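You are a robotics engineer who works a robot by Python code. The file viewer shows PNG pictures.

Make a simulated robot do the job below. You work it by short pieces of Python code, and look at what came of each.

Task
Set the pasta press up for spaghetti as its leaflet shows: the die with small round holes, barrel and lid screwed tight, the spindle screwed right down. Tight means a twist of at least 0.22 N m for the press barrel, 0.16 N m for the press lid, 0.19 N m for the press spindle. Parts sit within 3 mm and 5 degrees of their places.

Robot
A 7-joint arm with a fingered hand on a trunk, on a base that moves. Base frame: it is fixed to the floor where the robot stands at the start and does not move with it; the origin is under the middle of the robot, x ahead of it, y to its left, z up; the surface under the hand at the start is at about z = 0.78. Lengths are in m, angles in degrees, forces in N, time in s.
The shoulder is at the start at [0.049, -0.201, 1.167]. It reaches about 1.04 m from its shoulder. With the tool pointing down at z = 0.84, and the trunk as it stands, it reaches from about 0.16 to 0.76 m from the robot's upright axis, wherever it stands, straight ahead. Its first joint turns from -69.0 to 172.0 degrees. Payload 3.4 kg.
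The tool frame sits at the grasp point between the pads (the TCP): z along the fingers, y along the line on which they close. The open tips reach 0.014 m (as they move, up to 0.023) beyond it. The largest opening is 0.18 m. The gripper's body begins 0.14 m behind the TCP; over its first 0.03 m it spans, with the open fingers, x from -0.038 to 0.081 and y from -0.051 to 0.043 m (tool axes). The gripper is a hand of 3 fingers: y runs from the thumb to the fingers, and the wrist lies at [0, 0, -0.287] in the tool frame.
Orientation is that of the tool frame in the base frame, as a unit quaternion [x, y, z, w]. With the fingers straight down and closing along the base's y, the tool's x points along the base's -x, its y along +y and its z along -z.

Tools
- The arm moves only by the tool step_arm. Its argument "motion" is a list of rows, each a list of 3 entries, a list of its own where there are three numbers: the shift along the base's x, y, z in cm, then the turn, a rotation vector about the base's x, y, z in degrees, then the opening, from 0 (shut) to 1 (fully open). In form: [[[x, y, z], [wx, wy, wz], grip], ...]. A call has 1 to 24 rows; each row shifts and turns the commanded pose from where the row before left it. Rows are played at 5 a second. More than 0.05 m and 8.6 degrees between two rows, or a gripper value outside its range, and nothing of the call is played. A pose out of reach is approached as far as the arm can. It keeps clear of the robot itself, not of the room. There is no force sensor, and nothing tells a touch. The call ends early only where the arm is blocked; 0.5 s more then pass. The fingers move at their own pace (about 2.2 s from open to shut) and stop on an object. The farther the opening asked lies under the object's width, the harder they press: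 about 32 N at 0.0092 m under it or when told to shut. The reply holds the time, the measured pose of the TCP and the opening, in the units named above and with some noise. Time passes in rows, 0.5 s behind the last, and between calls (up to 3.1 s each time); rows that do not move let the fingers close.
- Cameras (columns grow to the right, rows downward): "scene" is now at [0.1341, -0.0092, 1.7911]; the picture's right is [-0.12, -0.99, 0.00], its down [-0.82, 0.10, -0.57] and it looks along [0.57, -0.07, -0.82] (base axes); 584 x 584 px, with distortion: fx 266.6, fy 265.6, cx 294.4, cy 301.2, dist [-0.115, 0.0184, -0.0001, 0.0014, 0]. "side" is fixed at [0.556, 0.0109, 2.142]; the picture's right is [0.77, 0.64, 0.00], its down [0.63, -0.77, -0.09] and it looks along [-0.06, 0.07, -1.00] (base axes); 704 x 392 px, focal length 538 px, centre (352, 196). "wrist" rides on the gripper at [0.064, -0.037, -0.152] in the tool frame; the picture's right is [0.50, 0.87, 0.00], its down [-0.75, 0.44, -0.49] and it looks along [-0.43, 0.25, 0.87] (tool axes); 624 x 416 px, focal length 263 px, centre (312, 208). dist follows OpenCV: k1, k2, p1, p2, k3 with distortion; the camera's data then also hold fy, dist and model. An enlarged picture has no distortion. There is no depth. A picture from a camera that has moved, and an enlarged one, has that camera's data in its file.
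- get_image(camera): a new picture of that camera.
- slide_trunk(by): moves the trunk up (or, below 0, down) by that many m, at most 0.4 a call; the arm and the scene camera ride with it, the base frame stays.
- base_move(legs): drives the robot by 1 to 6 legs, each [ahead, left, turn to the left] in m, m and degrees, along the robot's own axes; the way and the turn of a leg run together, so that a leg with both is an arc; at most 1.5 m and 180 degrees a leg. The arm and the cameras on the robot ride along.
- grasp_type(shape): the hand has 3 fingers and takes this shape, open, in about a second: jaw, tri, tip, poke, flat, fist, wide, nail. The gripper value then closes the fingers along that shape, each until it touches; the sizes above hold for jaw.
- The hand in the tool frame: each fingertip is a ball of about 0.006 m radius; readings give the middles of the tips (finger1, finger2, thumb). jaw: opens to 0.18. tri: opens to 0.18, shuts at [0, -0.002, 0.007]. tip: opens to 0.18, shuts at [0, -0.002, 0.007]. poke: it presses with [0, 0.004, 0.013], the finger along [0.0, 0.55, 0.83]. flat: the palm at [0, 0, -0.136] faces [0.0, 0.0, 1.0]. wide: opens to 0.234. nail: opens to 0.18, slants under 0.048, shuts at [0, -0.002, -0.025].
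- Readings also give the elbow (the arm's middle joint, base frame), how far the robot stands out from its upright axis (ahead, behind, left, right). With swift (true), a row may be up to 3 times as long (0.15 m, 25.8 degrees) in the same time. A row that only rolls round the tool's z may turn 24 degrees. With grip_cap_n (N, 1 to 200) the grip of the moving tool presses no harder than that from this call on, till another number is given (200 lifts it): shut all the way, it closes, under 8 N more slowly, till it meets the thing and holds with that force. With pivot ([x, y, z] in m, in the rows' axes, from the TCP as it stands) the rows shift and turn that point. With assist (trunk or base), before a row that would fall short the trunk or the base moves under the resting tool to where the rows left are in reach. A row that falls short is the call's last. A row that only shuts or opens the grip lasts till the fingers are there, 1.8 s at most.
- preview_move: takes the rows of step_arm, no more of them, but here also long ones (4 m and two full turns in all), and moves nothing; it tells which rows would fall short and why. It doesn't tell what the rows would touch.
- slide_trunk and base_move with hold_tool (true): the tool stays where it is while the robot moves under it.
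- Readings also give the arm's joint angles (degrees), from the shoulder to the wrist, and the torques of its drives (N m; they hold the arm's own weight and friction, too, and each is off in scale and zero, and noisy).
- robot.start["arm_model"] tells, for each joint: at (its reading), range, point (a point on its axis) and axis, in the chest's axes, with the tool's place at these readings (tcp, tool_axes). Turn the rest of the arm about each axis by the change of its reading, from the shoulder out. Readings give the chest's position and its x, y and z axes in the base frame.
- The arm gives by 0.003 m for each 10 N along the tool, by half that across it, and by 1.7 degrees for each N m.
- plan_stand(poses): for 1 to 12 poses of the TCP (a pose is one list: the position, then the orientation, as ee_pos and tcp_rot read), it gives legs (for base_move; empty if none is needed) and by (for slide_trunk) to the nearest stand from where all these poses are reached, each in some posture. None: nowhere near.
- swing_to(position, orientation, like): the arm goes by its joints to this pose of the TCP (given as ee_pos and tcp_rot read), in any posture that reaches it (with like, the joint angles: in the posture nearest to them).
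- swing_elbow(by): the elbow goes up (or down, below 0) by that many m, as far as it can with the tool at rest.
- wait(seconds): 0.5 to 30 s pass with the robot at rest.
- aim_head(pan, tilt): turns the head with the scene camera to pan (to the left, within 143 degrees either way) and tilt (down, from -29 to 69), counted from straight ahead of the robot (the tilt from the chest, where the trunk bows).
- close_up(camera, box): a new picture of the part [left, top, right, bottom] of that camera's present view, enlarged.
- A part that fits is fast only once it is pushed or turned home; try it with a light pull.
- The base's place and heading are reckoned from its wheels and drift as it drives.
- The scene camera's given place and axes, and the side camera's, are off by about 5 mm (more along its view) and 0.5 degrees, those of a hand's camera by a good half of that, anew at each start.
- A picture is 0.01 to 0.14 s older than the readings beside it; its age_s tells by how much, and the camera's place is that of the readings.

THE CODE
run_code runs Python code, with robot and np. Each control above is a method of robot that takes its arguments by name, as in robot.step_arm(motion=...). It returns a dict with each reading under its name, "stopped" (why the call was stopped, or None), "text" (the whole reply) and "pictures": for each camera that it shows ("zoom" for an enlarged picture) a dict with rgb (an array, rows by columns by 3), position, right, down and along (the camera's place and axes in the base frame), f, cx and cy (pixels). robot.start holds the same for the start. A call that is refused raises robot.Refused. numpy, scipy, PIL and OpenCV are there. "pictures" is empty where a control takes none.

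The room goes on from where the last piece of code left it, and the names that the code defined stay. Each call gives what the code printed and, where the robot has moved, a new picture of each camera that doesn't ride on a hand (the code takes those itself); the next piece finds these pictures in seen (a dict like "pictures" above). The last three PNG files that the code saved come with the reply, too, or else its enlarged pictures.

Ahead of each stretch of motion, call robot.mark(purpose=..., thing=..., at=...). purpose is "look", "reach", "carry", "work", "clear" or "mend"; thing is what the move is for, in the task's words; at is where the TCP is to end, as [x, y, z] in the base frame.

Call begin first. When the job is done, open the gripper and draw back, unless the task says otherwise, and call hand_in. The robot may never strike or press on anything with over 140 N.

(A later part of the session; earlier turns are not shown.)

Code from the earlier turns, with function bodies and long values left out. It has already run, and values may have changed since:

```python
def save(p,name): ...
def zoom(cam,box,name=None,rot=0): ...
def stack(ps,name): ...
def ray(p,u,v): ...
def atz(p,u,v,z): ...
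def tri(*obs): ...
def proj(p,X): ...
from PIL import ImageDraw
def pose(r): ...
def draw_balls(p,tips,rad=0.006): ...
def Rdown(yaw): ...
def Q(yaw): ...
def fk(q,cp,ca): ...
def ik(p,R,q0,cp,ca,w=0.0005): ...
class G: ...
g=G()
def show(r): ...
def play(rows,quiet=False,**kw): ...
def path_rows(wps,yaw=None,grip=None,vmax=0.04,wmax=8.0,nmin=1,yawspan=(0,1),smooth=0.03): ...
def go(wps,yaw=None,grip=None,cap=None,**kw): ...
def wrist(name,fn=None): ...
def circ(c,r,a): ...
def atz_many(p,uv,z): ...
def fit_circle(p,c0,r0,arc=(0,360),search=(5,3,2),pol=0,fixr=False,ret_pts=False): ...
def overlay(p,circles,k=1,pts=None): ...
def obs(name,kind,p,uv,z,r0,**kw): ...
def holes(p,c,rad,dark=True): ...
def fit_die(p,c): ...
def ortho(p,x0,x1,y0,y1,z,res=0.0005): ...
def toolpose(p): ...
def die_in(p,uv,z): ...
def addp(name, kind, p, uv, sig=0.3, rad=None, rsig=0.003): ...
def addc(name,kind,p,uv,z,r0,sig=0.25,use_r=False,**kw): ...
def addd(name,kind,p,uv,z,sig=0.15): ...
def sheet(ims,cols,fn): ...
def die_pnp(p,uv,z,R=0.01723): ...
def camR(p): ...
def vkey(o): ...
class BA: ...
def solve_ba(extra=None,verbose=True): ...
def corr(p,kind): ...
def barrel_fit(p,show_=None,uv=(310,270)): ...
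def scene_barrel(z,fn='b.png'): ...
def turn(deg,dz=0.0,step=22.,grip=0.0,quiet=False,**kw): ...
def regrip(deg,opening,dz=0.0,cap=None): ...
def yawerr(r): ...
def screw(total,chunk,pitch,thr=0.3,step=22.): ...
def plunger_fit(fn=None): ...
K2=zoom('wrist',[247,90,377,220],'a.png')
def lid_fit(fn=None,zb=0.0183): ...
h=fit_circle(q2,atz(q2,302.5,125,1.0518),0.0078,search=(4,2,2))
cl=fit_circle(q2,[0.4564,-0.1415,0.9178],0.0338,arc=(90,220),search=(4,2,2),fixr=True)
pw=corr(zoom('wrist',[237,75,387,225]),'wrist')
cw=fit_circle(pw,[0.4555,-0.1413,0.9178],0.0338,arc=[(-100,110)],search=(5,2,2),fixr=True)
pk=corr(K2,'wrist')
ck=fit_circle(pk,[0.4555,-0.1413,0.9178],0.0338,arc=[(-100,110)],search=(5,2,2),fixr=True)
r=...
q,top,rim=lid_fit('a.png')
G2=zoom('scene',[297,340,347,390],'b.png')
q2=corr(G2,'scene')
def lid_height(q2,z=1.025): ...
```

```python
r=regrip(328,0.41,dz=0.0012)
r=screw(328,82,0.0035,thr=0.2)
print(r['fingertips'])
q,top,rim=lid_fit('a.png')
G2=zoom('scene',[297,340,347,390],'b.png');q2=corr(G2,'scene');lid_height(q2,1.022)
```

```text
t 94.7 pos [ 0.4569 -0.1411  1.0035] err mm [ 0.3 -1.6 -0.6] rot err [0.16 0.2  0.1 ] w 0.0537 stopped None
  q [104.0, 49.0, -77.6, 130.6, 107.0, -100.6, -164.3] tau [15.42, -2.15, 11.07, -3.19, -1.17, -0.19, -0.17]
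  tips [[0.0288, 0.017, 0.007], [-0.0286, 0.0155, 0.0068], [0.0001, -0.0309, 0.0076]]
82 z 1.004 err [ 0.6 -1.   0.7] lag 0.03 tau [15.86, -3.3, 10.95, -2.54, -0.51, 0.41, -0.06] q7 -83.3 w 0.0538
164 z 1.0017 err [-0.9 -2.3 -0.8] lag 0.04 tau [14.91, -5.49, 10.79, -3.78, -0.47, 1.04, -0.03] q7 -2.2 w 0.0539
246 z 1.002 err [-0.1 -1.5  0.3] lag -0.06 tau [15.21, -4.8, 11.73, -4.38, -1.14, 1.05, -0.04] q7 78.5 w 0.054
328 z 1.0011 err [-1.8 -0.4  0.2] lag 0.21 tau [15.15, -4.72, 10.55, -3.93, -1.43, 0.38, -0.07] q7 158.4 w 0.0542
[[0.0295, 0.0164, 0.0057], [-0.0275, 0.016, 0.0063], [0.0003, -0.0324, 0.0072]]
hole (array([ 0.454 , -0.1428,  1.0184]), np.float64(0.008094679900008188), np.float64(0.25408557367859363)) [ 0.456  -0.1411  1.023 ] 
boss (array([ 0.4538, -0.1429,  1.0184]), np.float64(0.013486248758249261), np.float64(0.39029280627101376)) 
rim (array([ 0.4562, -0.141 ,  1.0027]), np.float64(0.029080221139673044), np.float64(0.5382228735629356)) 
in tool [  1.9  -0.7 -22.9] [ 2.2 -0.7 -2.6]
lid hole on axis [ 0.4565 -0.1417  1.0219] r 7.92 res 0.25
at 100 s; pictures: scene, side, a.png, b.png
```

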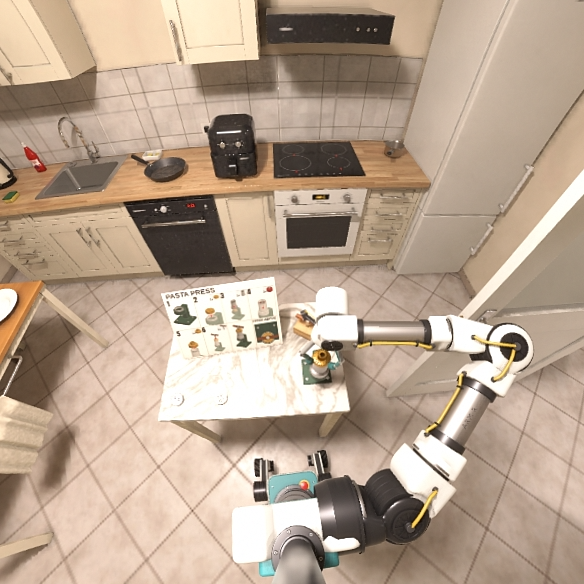

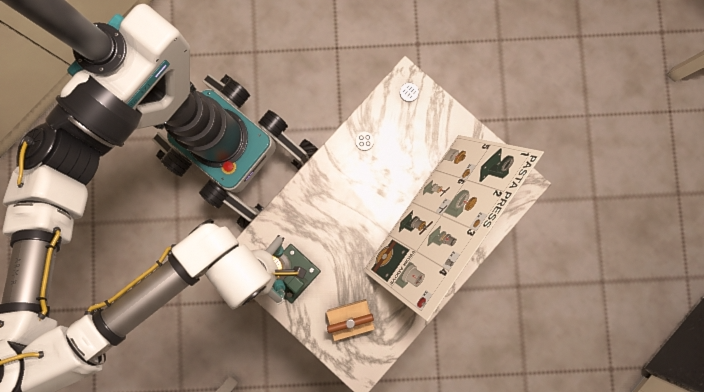

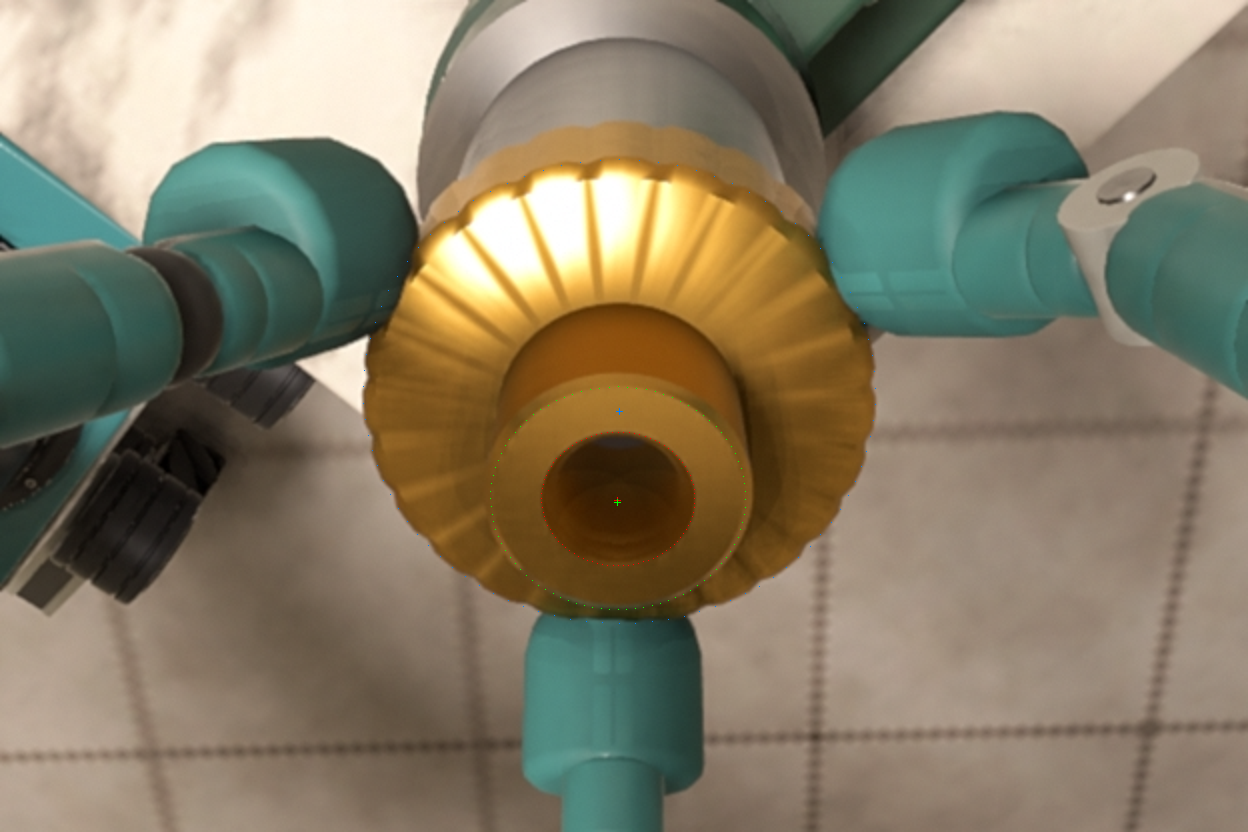

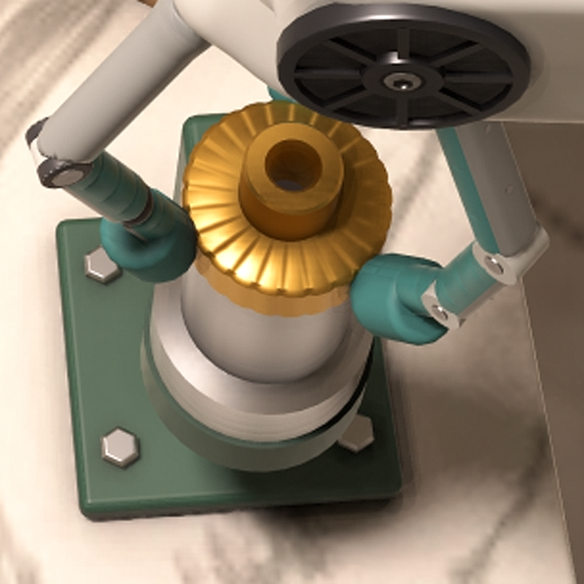

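```python
r=regrip(328,0.41,dz=0.0)
r=screw(328,47,0.003,thr=0.2,step=23.5)
print(r['fingertips'])
q,top,rim=lid_fit('a.png',zb=0.021)
G2=zoom('scene',[297,340,347,390],'b.png');q2=corr(G2,'scene');lid_height(q2,1.02)
```

```text
t 105.7 pos [ 0.4553 -0.1404  1.0013] err mm [-1.3 -0.9  0.4] rot err [0.02 0.11 0.32] w 0.055 stopped None
  q [103.9, 49.2, -78.4, 130.8, 106.5, -100.0, -164.6] tau [15.12, -2.18, 10.96, -2.8, -1.29, 0.25, -0.13]
  tips [[0.029, 0.0167, 0.0077], [-0.0275, 0.016, 0.0063], [-0.0002, -0.0328, 0.0058]]
47 z 1.0009 err [-1.4 -0.6  0.4] lag -0.13 tau [16.29, -2.61, 11.5, -3.03, -0.51, 0.34, -0.02] q7 -117.7 w 0.0553
94 z 1.0006 err [ 0.4 -1.7  0.5] lag 0.01 tau [15.32, -4.62, 10.64, -2.73, -0.3, 0.41, -0.08] q7 -71.3 w 0.0553
141 z 1.0004 err [ 0.5 -1.9  0.7] lag -0.09 tau [15.87, -5.0, 11.79, -3.39, -0.76, 0.89, -0.06] q7 -24.8 w 0.0553
188 z 0.9989 err [-0.4 -1.5 -0.4] lag -0.13 tau [14.69, -4.55, 11.3, -3.12, -0.53, 0.78, 0.01] q7 21.6 w 0.0552
235 z 0.9985 err [-0.6 -1.6 -0.4] lag -0.02 tau [15.31, -4.65, 10.48, -4.1, -1.11, 0.7, -0.1] q7 67.7 w 0.0552
282 z 0.9981 err [-1.2 -3.3 -0.4] lag -0.05 tau [14.51, -4.47, 10.71, -3.91, -1.29, 0.56, -0.1] q7 113.9 w 0.0552
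328 z 0.9977 err [-1.  -3.1 -0.4] lag 0.21 tau [14.48, -5.44, 10.51, -4.34, -1.23, 0.37, -0.05] q7 158.2 w 0.0552
[[0.0275, 0.0169, 0.0067], [-0.0284, 0.0173, 0.0072], [-0.0001, -0.0319, 0.0064]]
hole (array([ 0.4551, -0.141 ,  1.0192]), np.float64(0.007935744133104628), np.float64(0.25609866333711107)) [ 0.4559 -0.1403  1.0212] 
boss (array([ 0.4555, -0.1407,  1.0192]), np.float64(0.013913414737587459), np.float64(0.2594079587893008)) 
rim (array([ 0.456 , -0.1403,  1.0009]), np.float64(0.02897223847098322), np.float64(0.7660294327483914)) 
in tool [  1.4  -0.9 -22.9] [ 1.7 -0.9 -2.6]
lid hole on axis [ 0.4564 -0.1418  1.0194] r 7.91 res 0.24
at 112 s; pictures: scene, side, a.png, b.png
```

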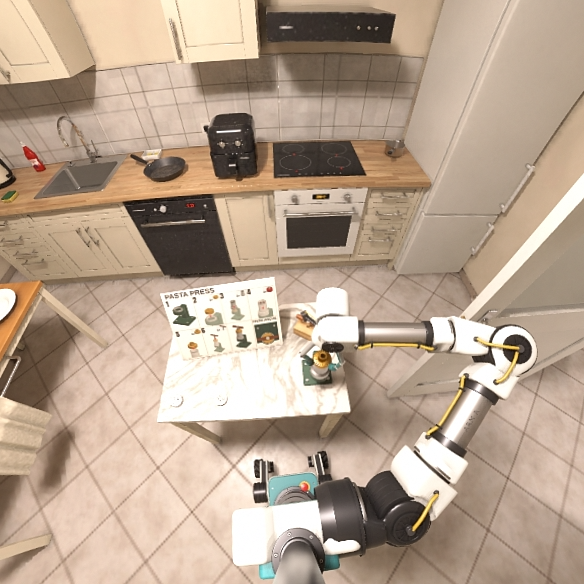

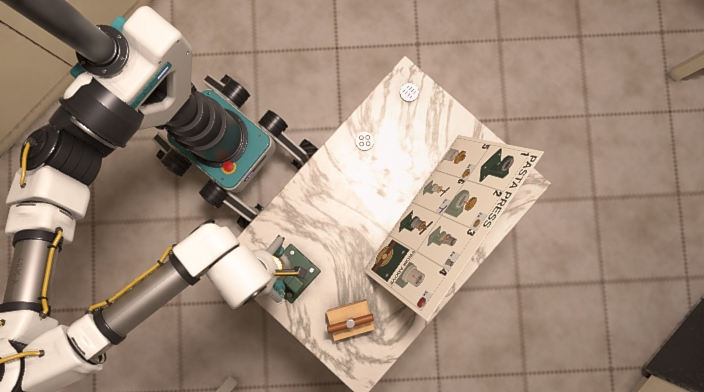

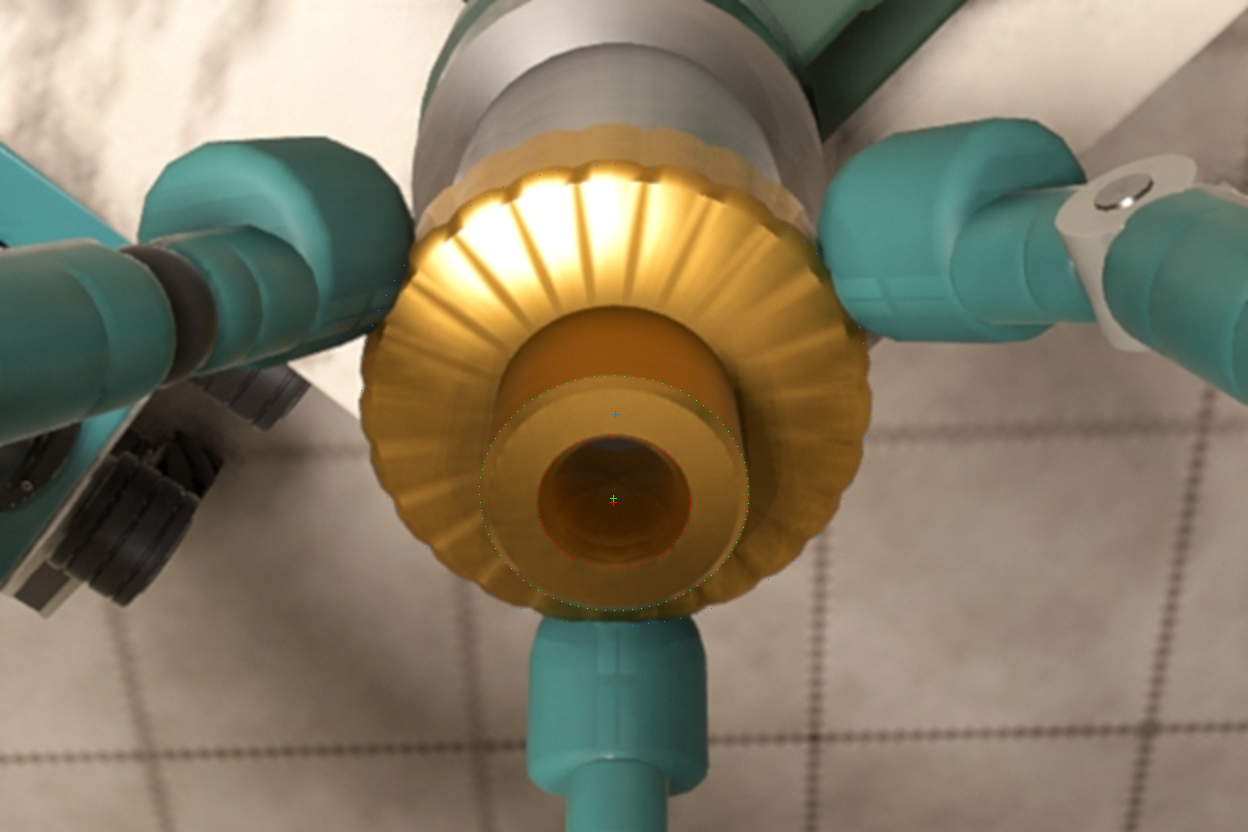

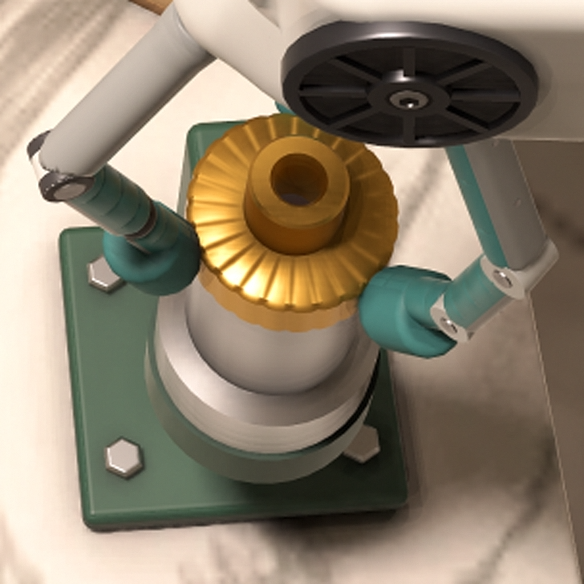

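```python
r=regrip(200,0.41,dz=0.0)
r=screw(66,66,0.003,thr=0.28)
if r['joint torques'][6]+0.1<0.28: r=screw(134,20,0.001,thr=0.3,step=10)
print(r['fingertips'])
q,top,rim=lid_fit('a.png',zb=0.021)
G2=zoom('scene',[297,340,347,390],'b.png');q2=corr(G2,'scene');lid_height(q2,1.018)
```

```text
t 117.1 pos [ 0.455  -0.1432  0.9976] err mm [-1.6 -3.7 -0.5] rot err [ 0.08  0.14 -0.09] w 0.0566 stopped None
  q [114.6, 49.6, -88.3, 130.9, 109.8, -94.1, -37.7] tau [14.9, -4.13, 11.59, -3.76, -1.15, 0.72, -0.11]
  tips [[0.0281, 0.0178, 0.0061], [-0.0293, 0.0174, 0.0067], [-0.0006, -0.0334, 0.0063]]
66 z 0.9979 err [ 0.1 -0.9  0.3] lag 0.36 tau [15.53, -4.09, 11.74, -4.3, -1.29, 0.1, -0.18] q7 26.9 w 0.0566
20 z 0.998 err [ 0.3 -1.3  0.5] lag 0.31 tau [15.12, -3.88, 12.06, -3.59, -0.84, 0.0, 0.06] q7 46.7 w 0.056
40 z 0.9979 err [ 0.2 -1.2  0.4] lag 0.54 tau [14.8, -4.71, 11.74, -5.17, -1.04, 0.25, 0.22] q7 66.1 w 0.0556
[[0.0307, 0.0135, 0.0075], [-0.0281, 0.0172, 0.0069], [-0.0003, -0.0331, 0.006]]
hole (array([ 0.4549, -0.1398,  1.0193]), np.float64(0.00790402209266426), np.float64(0.22865305919323362)) [ 0.4543 -0.1393  1.0207] 
boss (array([ 0.4545, -0.1395,  1.0193]), np.float64(0.01387300233174316), np.float64(0.2463583368674226)) 
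rim (array([ 0.454 , -0.1391,  1.0004]), np.float64(0.029087791392384377), np.float64(0.6918670033770843)) 
in tool [  1.3  -1.3 -22.4] [ 1.5 -1.5 -2.1]
lid hole on axis [ 0.4565 -0.1418  1.0186] r 7.93 res 0.24
at 121 s; pictures: scene, side, a.png, b.png
```

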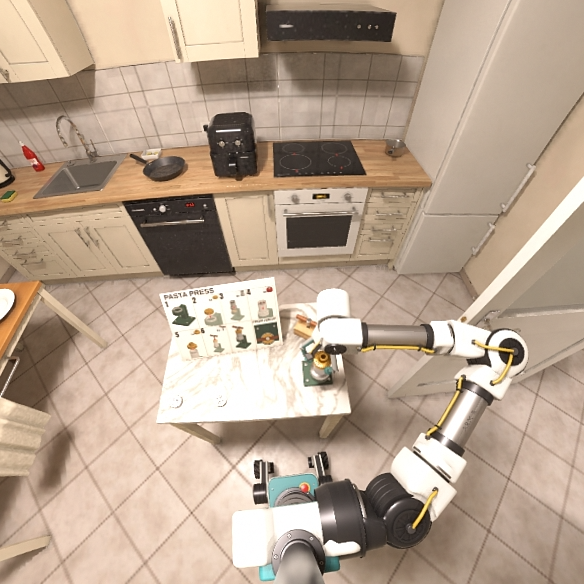

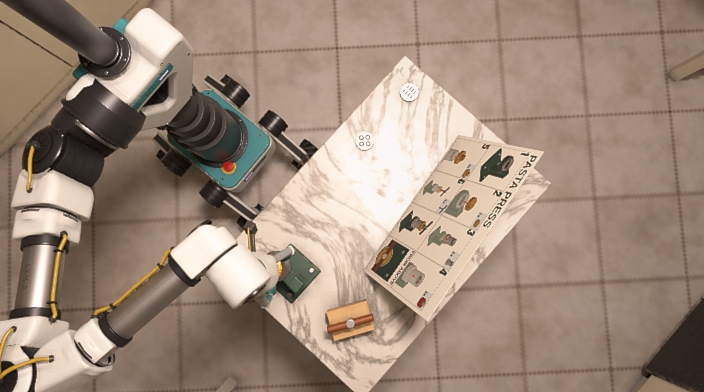

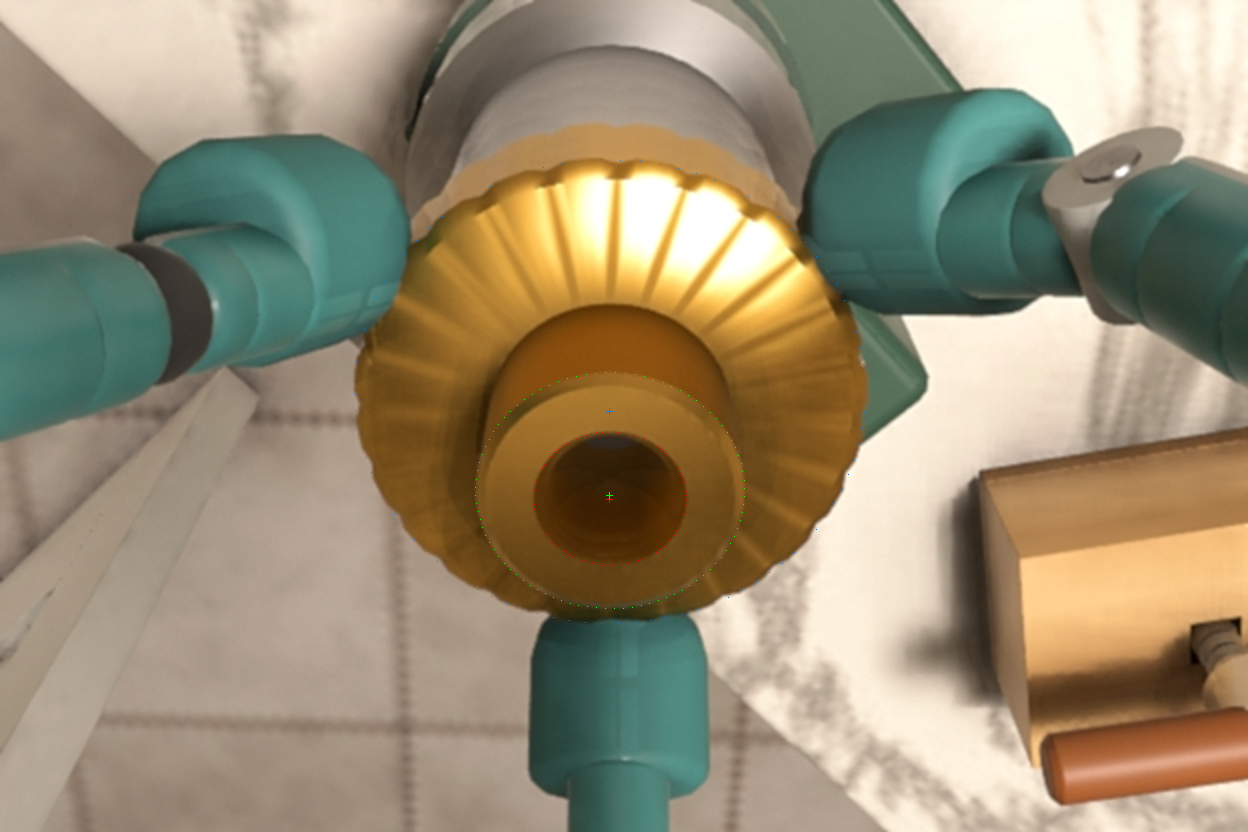

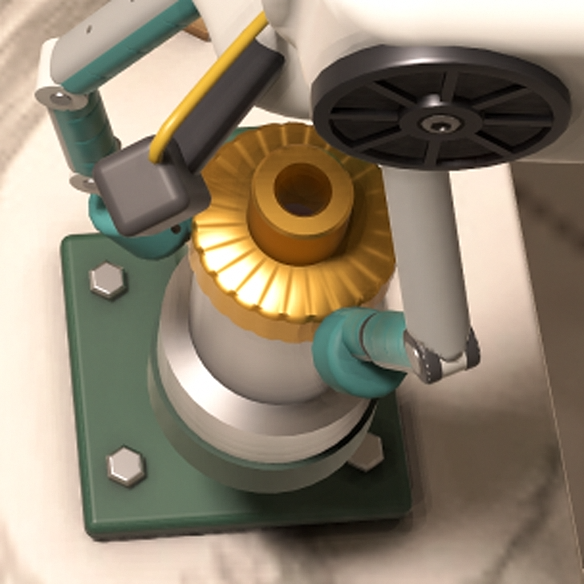

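```python
r=screw(12,12,0.0,step=6)
print(r['fingertips'],r['chest position'],r['trunk travel left (down, up)'],g.yaw)
w=wrist('s0','a.png')
SP1=zoom('wrist',[340,190,490,290],'b.png')
SP2=zoom('side',[308,298,393,346],'c.png')
```

```text
12 z 0.9979 err [ 0.  -1.1  0.4] lag 0.84 tau [15.48, -4.92, 11.24, -4.88, -1.04, 0.42, 0.46] q7 77.6 w 0.0553
[[0.0297, 0.0129, 0.0072], [-0.0289, 0.0182, 0.0071], [0.0, -0.0316, 0.0056]] [0.0336, -0.0055, 1.163] [-0.271, 0.272] -88.0
at 122 s; pictures: scene, side, a.png, b.png, c.png
```

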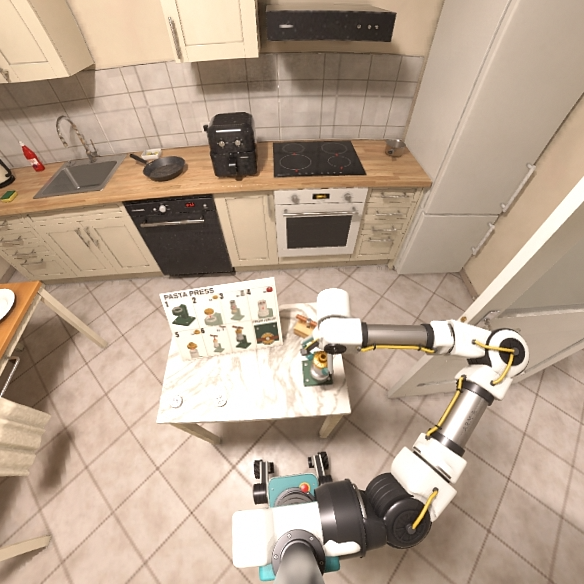

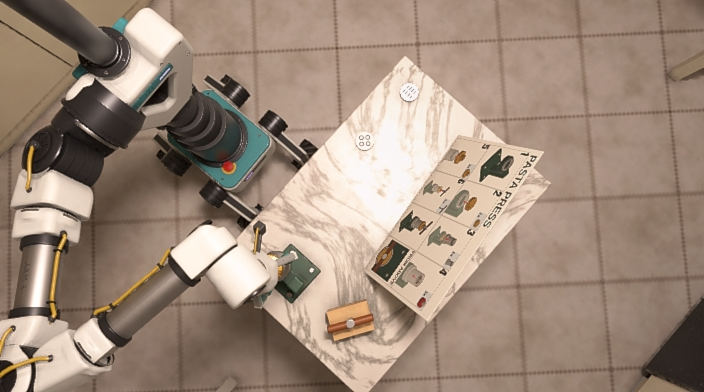

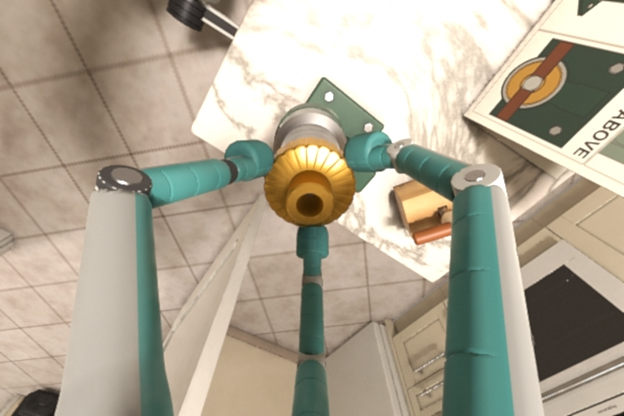

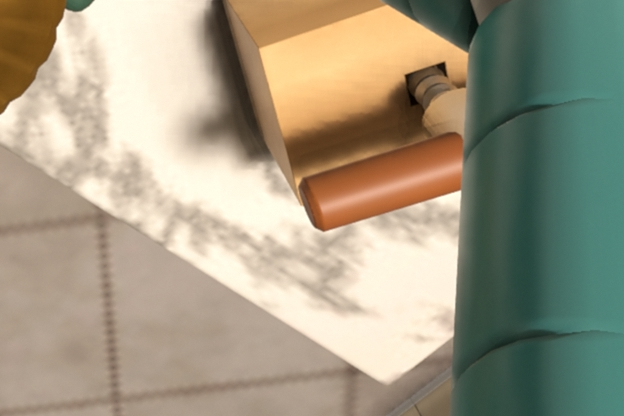

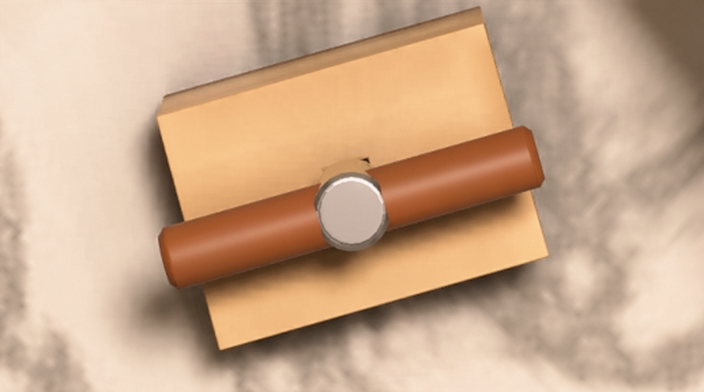

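```python
qs=corr(SP2,'side');qw=corr(SP1,'wrist')
print('block corner',tri((qs,158,117),(qw,260,46)),tri((qs,220,349),(qw,301,207)))
print('bar end',tri((qs,165,259),(qw,309,206)))
hub=fit_circle(qs,atz(qs,351,211,0.89),0.0092,search=(4,2,2));print(hub)
for z in (0.87,0.88,0.89): print(z,atz(qs,165,259,z),atz(qs,539,156,z),atz(qs,351.5,207.5,z))
SP3=zoom('scene',[288,308,328,348],'a.png')
zoom('side',[425,232,465,262],'b.png',123)
zoom('side',[395,212,445,240],'c.png',123)
```

```text
block corner (array([ 0.6149, -0.1535,  0.8331]), [0.0006105481977863044, 0.0006105481977863531]) (array([ 0.6708, -0.1936,  0.8352]), [8.783077469329324e-05, 8.783077469331453e-05])
bar end (array([ 0.6396, -0.1774,  0.8762]), [0.00047433027282273296, 0.00047433027282272683])
(array([ 0.6702, -0.1324,  0.89  ]), np.float64(0.009041308024778077), np.float64(0.24825472235090523))
0.87 [ 0.6398 -0.1787  0.87  ] [ 0.7037 -0.0895  0.87  ] [ 0.6716 -0.1343  0.87  ]
0.88 [ 0.6392 -0.1772  0.88  ] [ 0.7025 -0.0887  0.88  ] [ 0.6707 -0.1331  0.88  ]
0.89 [ 0.6385 -0.1758  0.89  ] [ 0.7014 -0.0879  0.89  ] [ 0.6698 -0.132   0.89  ]
at 122 s; pictures: a.png, b.png, c.png
```

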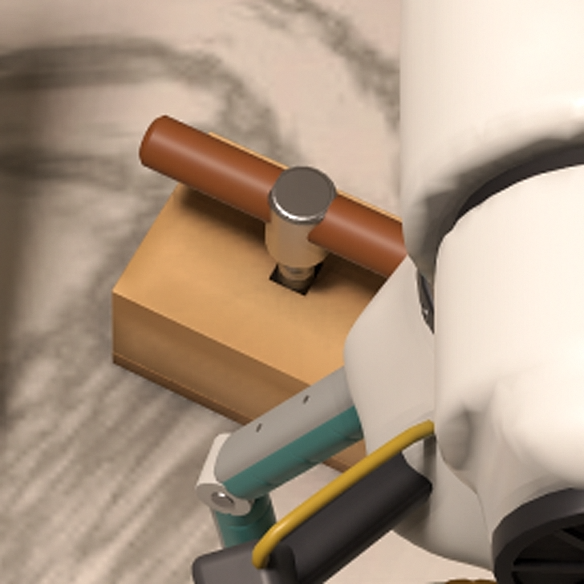

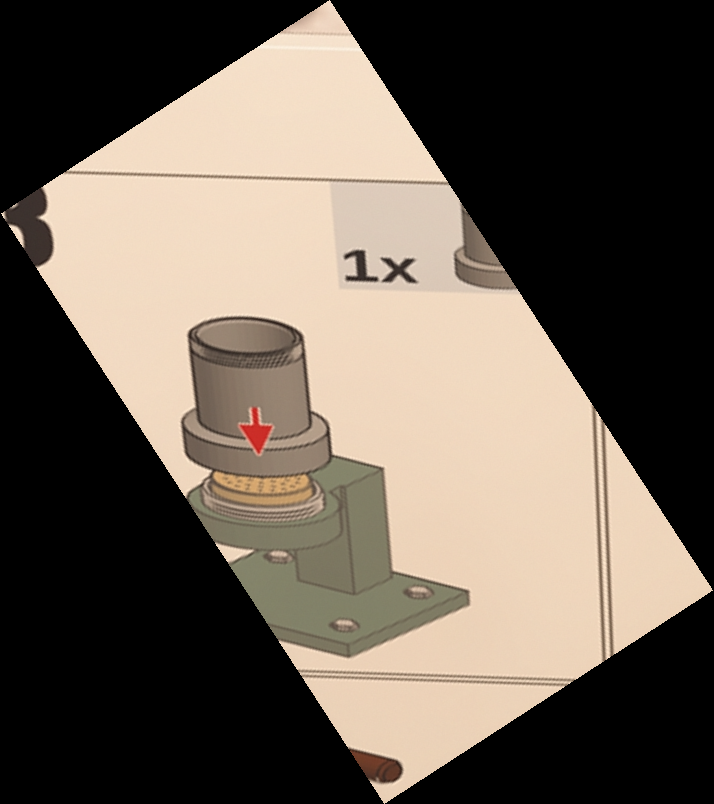

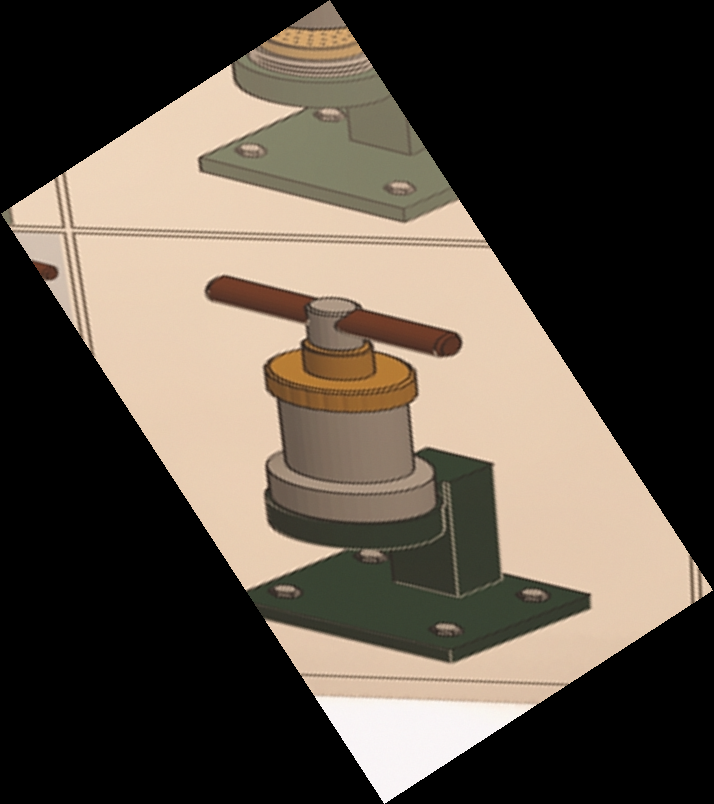

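```python
qc=corr(SP3,'scene')
h2=fit_circle(qc,atz(qc,302,193,0.887),0.0085,search=(4,2,2));print(h2)
print('hub top',tri((qs,351.5,211),(qc,*proj(qc,h2[0])[0])))
print('hole',tri((qw,429,86),(qc,297,269)))
print('corner',tri((qs,483,23),(qc,114,293)),'foot',atz(qc,114,361,0.7838))
zoom('scene',[205,322,235,352],'a.png')
zoom('scene',[228,318,262,352],'b.png')
HT=np.array([0.670,-0.1325,0.8875])
overlay(qw,[(HT-[0,0,h],0.0105) for h in (0,0.03,0.035,0.04)]+[(HT-[0,0,h],0.006) for h in (0.04,0.053)],2).save('c.png')
```

```text
(array([ 0.6683, -0.1334,  0.887 ]), np.float64(0.009850139865412822), np.float64(0.4788400309426123))
hub top (array([ 0.6711, -0.1338,  0.8822]), [0.0001919491562346105, 0.0001919491562345865])
hole (array([ 0.667 , -0.1326,  0.8413]), [0.00047381777175246236, 0.00047381777175243314])
corner (array([ 0.6714, -0.0736,  0.8298]), [0.00027937137405817435, 0.0002793713740581388]) foot [ 0.6709 -0.0735  0.7838]
at 122 s; pictures: a.png, b.png, c.png
```

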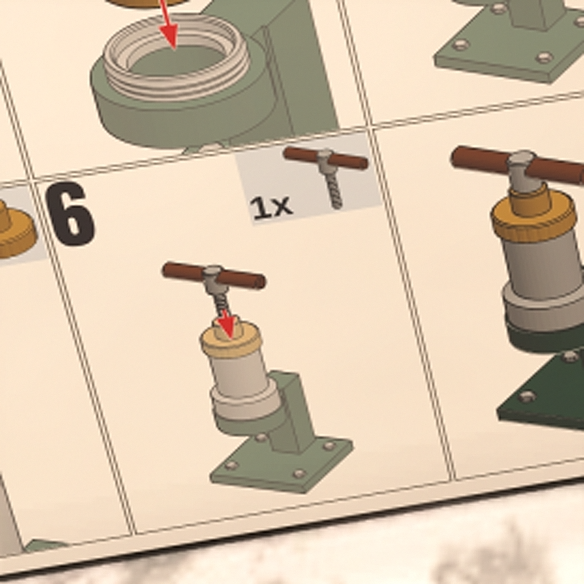

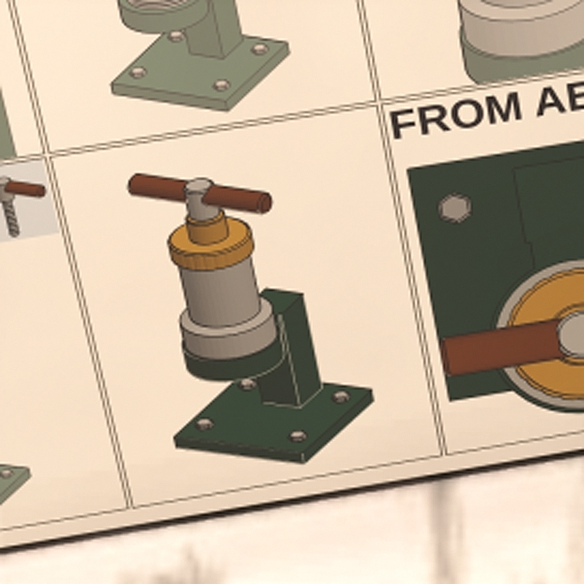

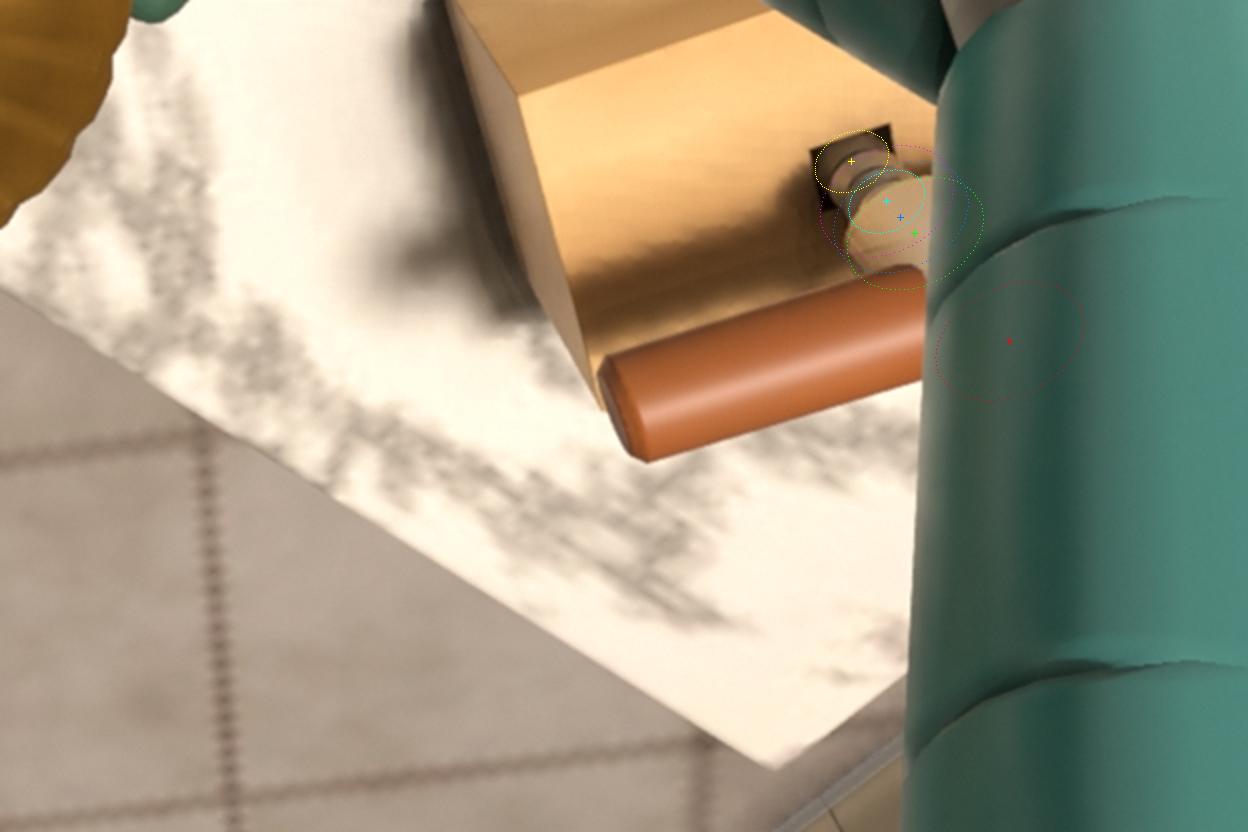

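```python
wp=[([0.4566,-0.1395,1.06],-70),([0.671,-0.1336,1.0],30),([0.671,-0.1336,0.874],54.4),([0.671,-0.1336,1.0],54.4),([0.58,-0.137,1.13],70),([0.4566,-0.14,1.135],88),([0.4566,-0.14,1.09],88),([0.4566,-0.14,1.09],-160)]
rows=[];c=g.p.copy();y=g.yaw
for p_,y_ in wp:
    rows.append([list((np.array(p_)-c)*100),[0,0,y_-y],0.5]);c=np.array(p_);y=y_
print(robot.preview_move(motion=rows)['text'])
r=g.last;cp=np.array(r['chest position']);ca=r['chest axes'];q_=np.array(r['joint angles'])
for p_,y_ in wp:
    q_,e=ik(np.array(p_),Rdown(y_),q_,cp,ca);print(p_,q_.round(0),round(e,3),fk(q_,cp,ca)[2][3])
```

```text
every row is in reach
fingertips at the last pose, as now bent (base frame): [[0.488, -0.143, 1.084], [0.436, -0.167, 1.084], [0.445, -0.111, 1.085]]
[0.4566, -0.1395, 1.06] [126.  47. -92. 125. 118. -95.  59.] 0.0 [ 0.2967 -0.4677  1.3016]
[0.671, -0.1336, 1.0] [110.  29. -93.  85. 102. -95. -65.] 0.0 [ 0.3896 -0.3681  1.2472]
[0.671, -0.1336, 0.874] [101.  31. -97.  88.  94. -86. -87.] 0.0 [ 0.3952 -0.3769  1.1865]
[0.671, -0.1336, 1.0] [110.  30. -93.  85. 102. -96. -89.] 0.0 [ 0.39   -0.3683  1.245 ]
[0.58, -0.137, 1.13] [ 121.   35.  -85.   96.  113. -107.  -95.] 0.0 [ 0.3508 -0.4017  1.3034]
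[0.4566, -0.14, 1.135] [ 124.   45.  -79.  118.  123. -106.  -98.] 0.0 [ 0.3076 -0.455   1.3049]
[0.4566, -0.14, 1.09] [ 120.   46.  -81.  123.  119. -103.  -97.] 0.0 [ 0.3095 -0.4641  1.2841]
[0.4566, -0.14, 1.09] [ 104.   40.  -59.  134.  114. -115. -172.] 8.601 [ 0.3569 -0.4328  1.2201]
at 122 s; pictures: scene, side
```

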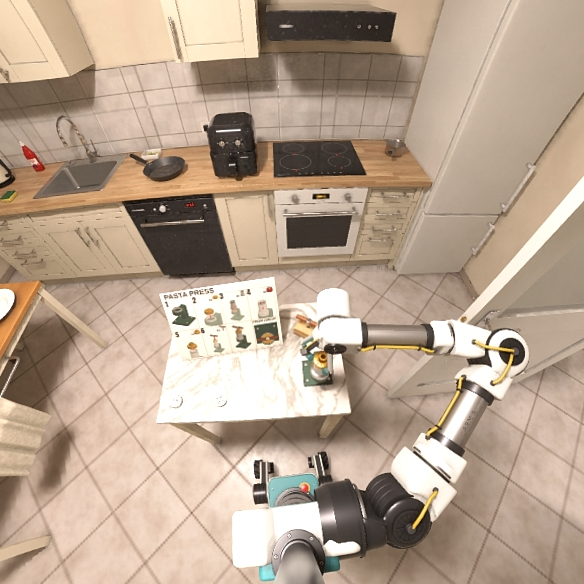

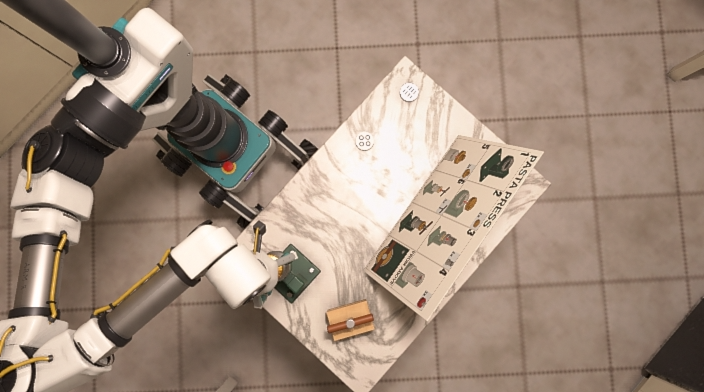

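```python
robot.mark(purpose='clear',thing='press lid',at=[0.4566,-0.1395,1.05])
play([[[0,0,0],[0,0,0],0.43]],quiet=True)
robot.mark(purpose='reach',thing='press spindle',at=[0.672,-0.133,0.874])
rows=path_rows([[0.4566,-0.1395,1.062],[0.60,-0.135,1.05],[0.672,-0.133,0.99],[0.672,-0.133,0.915]],yaw=54.4,grip=0.556,smooth=0.035,wmax=8.5,vmax=0.036)
print((g.p+np.cumsum([r_[0] for r_ in rows],axis=0)/100))
r=play(rows)
SP4=zoom('wrist',[192,70,432,230],'a.png');print(toolpose(SP4)[0])
SP5=zoom('scene',[288,305,332,349],'b.png')
```

```text
[[ 0.4566 -0.1395  1.0048]
 [ 0.4566 -0.1395  1.0203]
 [ 0.4575 -0.1395  1.0411]
 [ 0.47   -0.1391  1.0566]
 [ 0.4904 -0.1384  1.0591]
 [ 0.5111 -0.1378  1.0574]
 [ 0.5318 -0.1371  1.0557]
 [ 0.5525 -0.1365  1.054 ]
 [ 0.5732 -0.1358  1.0519]
 [ 0.5933 -0.1352  1.0468]
 [ 0.6121 -0.1347  1.0381]
 [ 0.6289 -0.1342  1.0259]
 [ 0.6449 -0.1338  1.0126]
 [ 0.659  -0.1334  0.9975]
 [ 0.6685 -0.1331  0.9791]
 [ 0.6719 -0.133   0.9586]
 [ 0.672  -0.133   0.9379]
 [ 0.672  -0.133   0.9223]
 [ 0.672  -0.133   0.915 ]]
t 127.9 pos [ 0.6723 -0.1337  0.9162] err mm [ 0.3 -0.7  1.2] rot err [-0.1  -0.05  0.11] w 0.1006 stopped None
  q [100.9, 31.7, -91.4, 89.1, 94.1, -91.4, -87.1] tau [22.26, -2.15, 12.46, -1.22, -1.0, 0.21, -0.15]
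  tips [[0.049, 0.0287, 0.0077], [-0.0484, 0.0287, 0.0069], [0.0, -0.0561, 0.0075]]
[ 0.6711 -0.1337  0.9155]
at 128 s; pictures: scene, side, a.png, b.png
```

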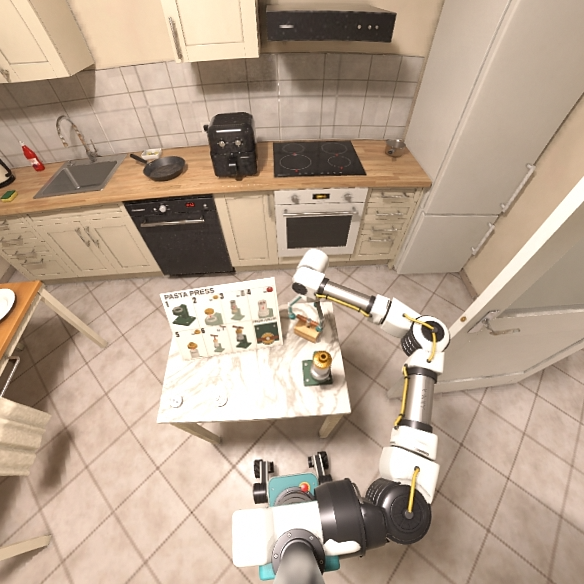

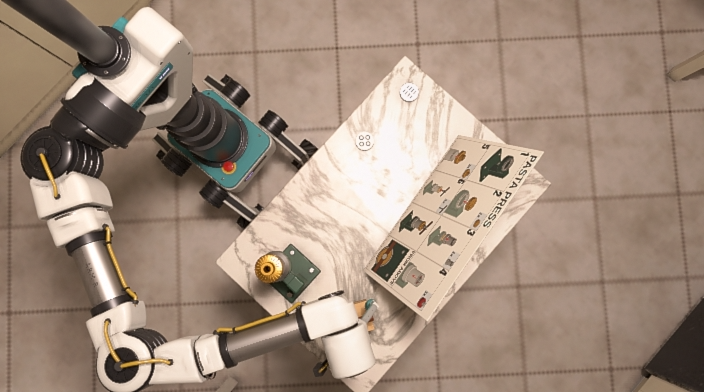

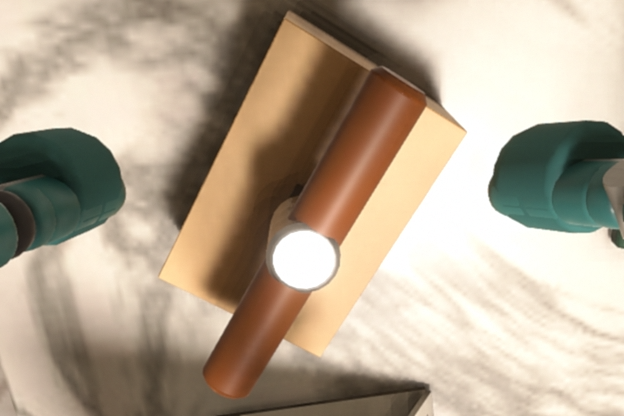

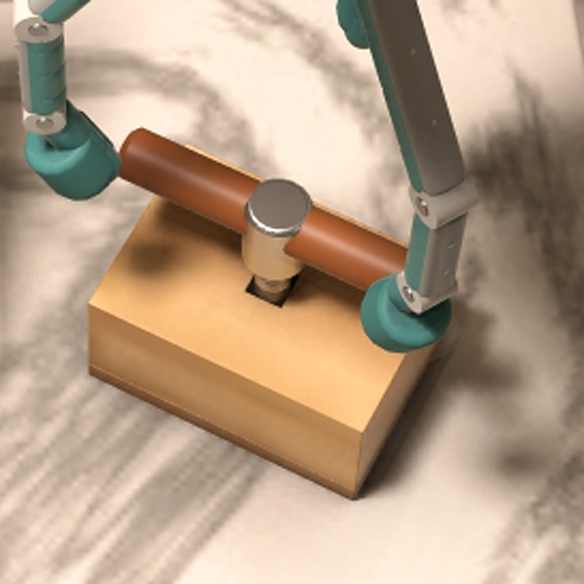

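```python
qw=corr(SP4,'wrist');qc=corr(SP5,'scene')
a=fit_circle(qw,atz(qw,303,259,0.884),0.0088,search=(4,2,2),pol=-1);b=fit_circle(qs,atz(qs,351,211,0.884),0.009,search=(4,2,2),pol=-1);print(a,b)
print('hub',tri((qw,*proj(qw,a[0])[0]),(qs,*proj(qs,b[0])[0]),(qc,278,206)))
print('hub w+c',tri((qw,*proj(qw,a[0])[0]),(qc,278,206)))
for z in (0.872,0.876): 
    A=atz(qw,402,82,z);B=atz(qw,226,385,z);print(A,B,(A+B)/2,np.degrees(np.arctan2(*(B-A)[1::-1])))
def draw_spindle(p,top,ang,k=2,n=(0,0,1),fn=None):
    n=np.array(n,float);n/=np.linalg.norm(n);top=np.array(top,float)
    im=overlay(p,[(top,0.009),(top-n*0.001,0.0105),(top-n*0.029,0.0105),(top-n*0.094,0.006)],k);d=ImageDraw.Draw(im)
    u=np.array([np.cos(np.radians(ang)),np.sin(np.radians(ang)),0]);u-=n*(u@n);c=top-n*0.0095
    for s in (-1,1):
        v=np.cross(u,c-p['position']);v/=np.linalg.norm(v)
        uv=(proj(p,[c-u*0.053+s*v*0.009,c+u*0.053+s*v*0.009])+.5)*k-.5
        for t in np.linspace(0,1,60): d.point(list(uv[0]*(1-t)+uv[1]*t),fill=(0,255,255))
    if fn: im.save(fn)
    return im
draw_spindle(qw,a[0],54.4,fn='a.png');draw_spindle(qc,a[0],54.4,fn='b.png')
L1=corr(zoom('side',[240,245,320,290]),'side');L2=corr(zoom('scene',[297,340,347,390]),'scene')
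h1=fit_circle(L1,[0.4555,-0.141,1.0186],0.0079,search=(8,3,2));h2=fit_circle(L2,[0.4565,-0.1418,1.0186],0.0079,search=(6,3,2));print(h1,h2)
overlay(L1,[h1[:2]],2).save('c.png')
```

```text
(array([ 0.6719, -0.1355,  0.884 ]), np.float64(0.00902717768263455), np.float64(0.25275583926014267)) (array([ 0.6707, -0.1331,  0.884 ]), np.float64(0.009082740977553986), np.float64(0.24497432473980396))
hub (array([ 0.6717, -0.1338,  0.8802]), [0.00043997105010312607, 0.0006659763240655671, 0.00026574895658263895])
hub w+c (array([ 0.6721, -0.1339,  0.88  ]), [1.8490296526302137e-05, 1.8490296526501837e-05])
[ 0.641  -0.1788  0.872 ] [ 0.7033 -0.0886  0.872 ] [ 0.6722 -0.1337  0.872 ] 55.37634965528496
[ 0.6415 -0.1794  0.876 ] [ 0.7025 -0.091   0.876 ] [ 0.672  -0.1352  0.876 ] 55.37634965528499
(array([ 0.4555, -0.1409,  1.0186]), np.float64(0.007911498451085346), np.float64(0.23648747659400565)) (array([ 0.4565, -0.1417,  1.0186]), np.float64(0.00791505745807961), np.float64(0.23925763129716293))
at 128 s; pictures: a.png, b.png, c.png
```

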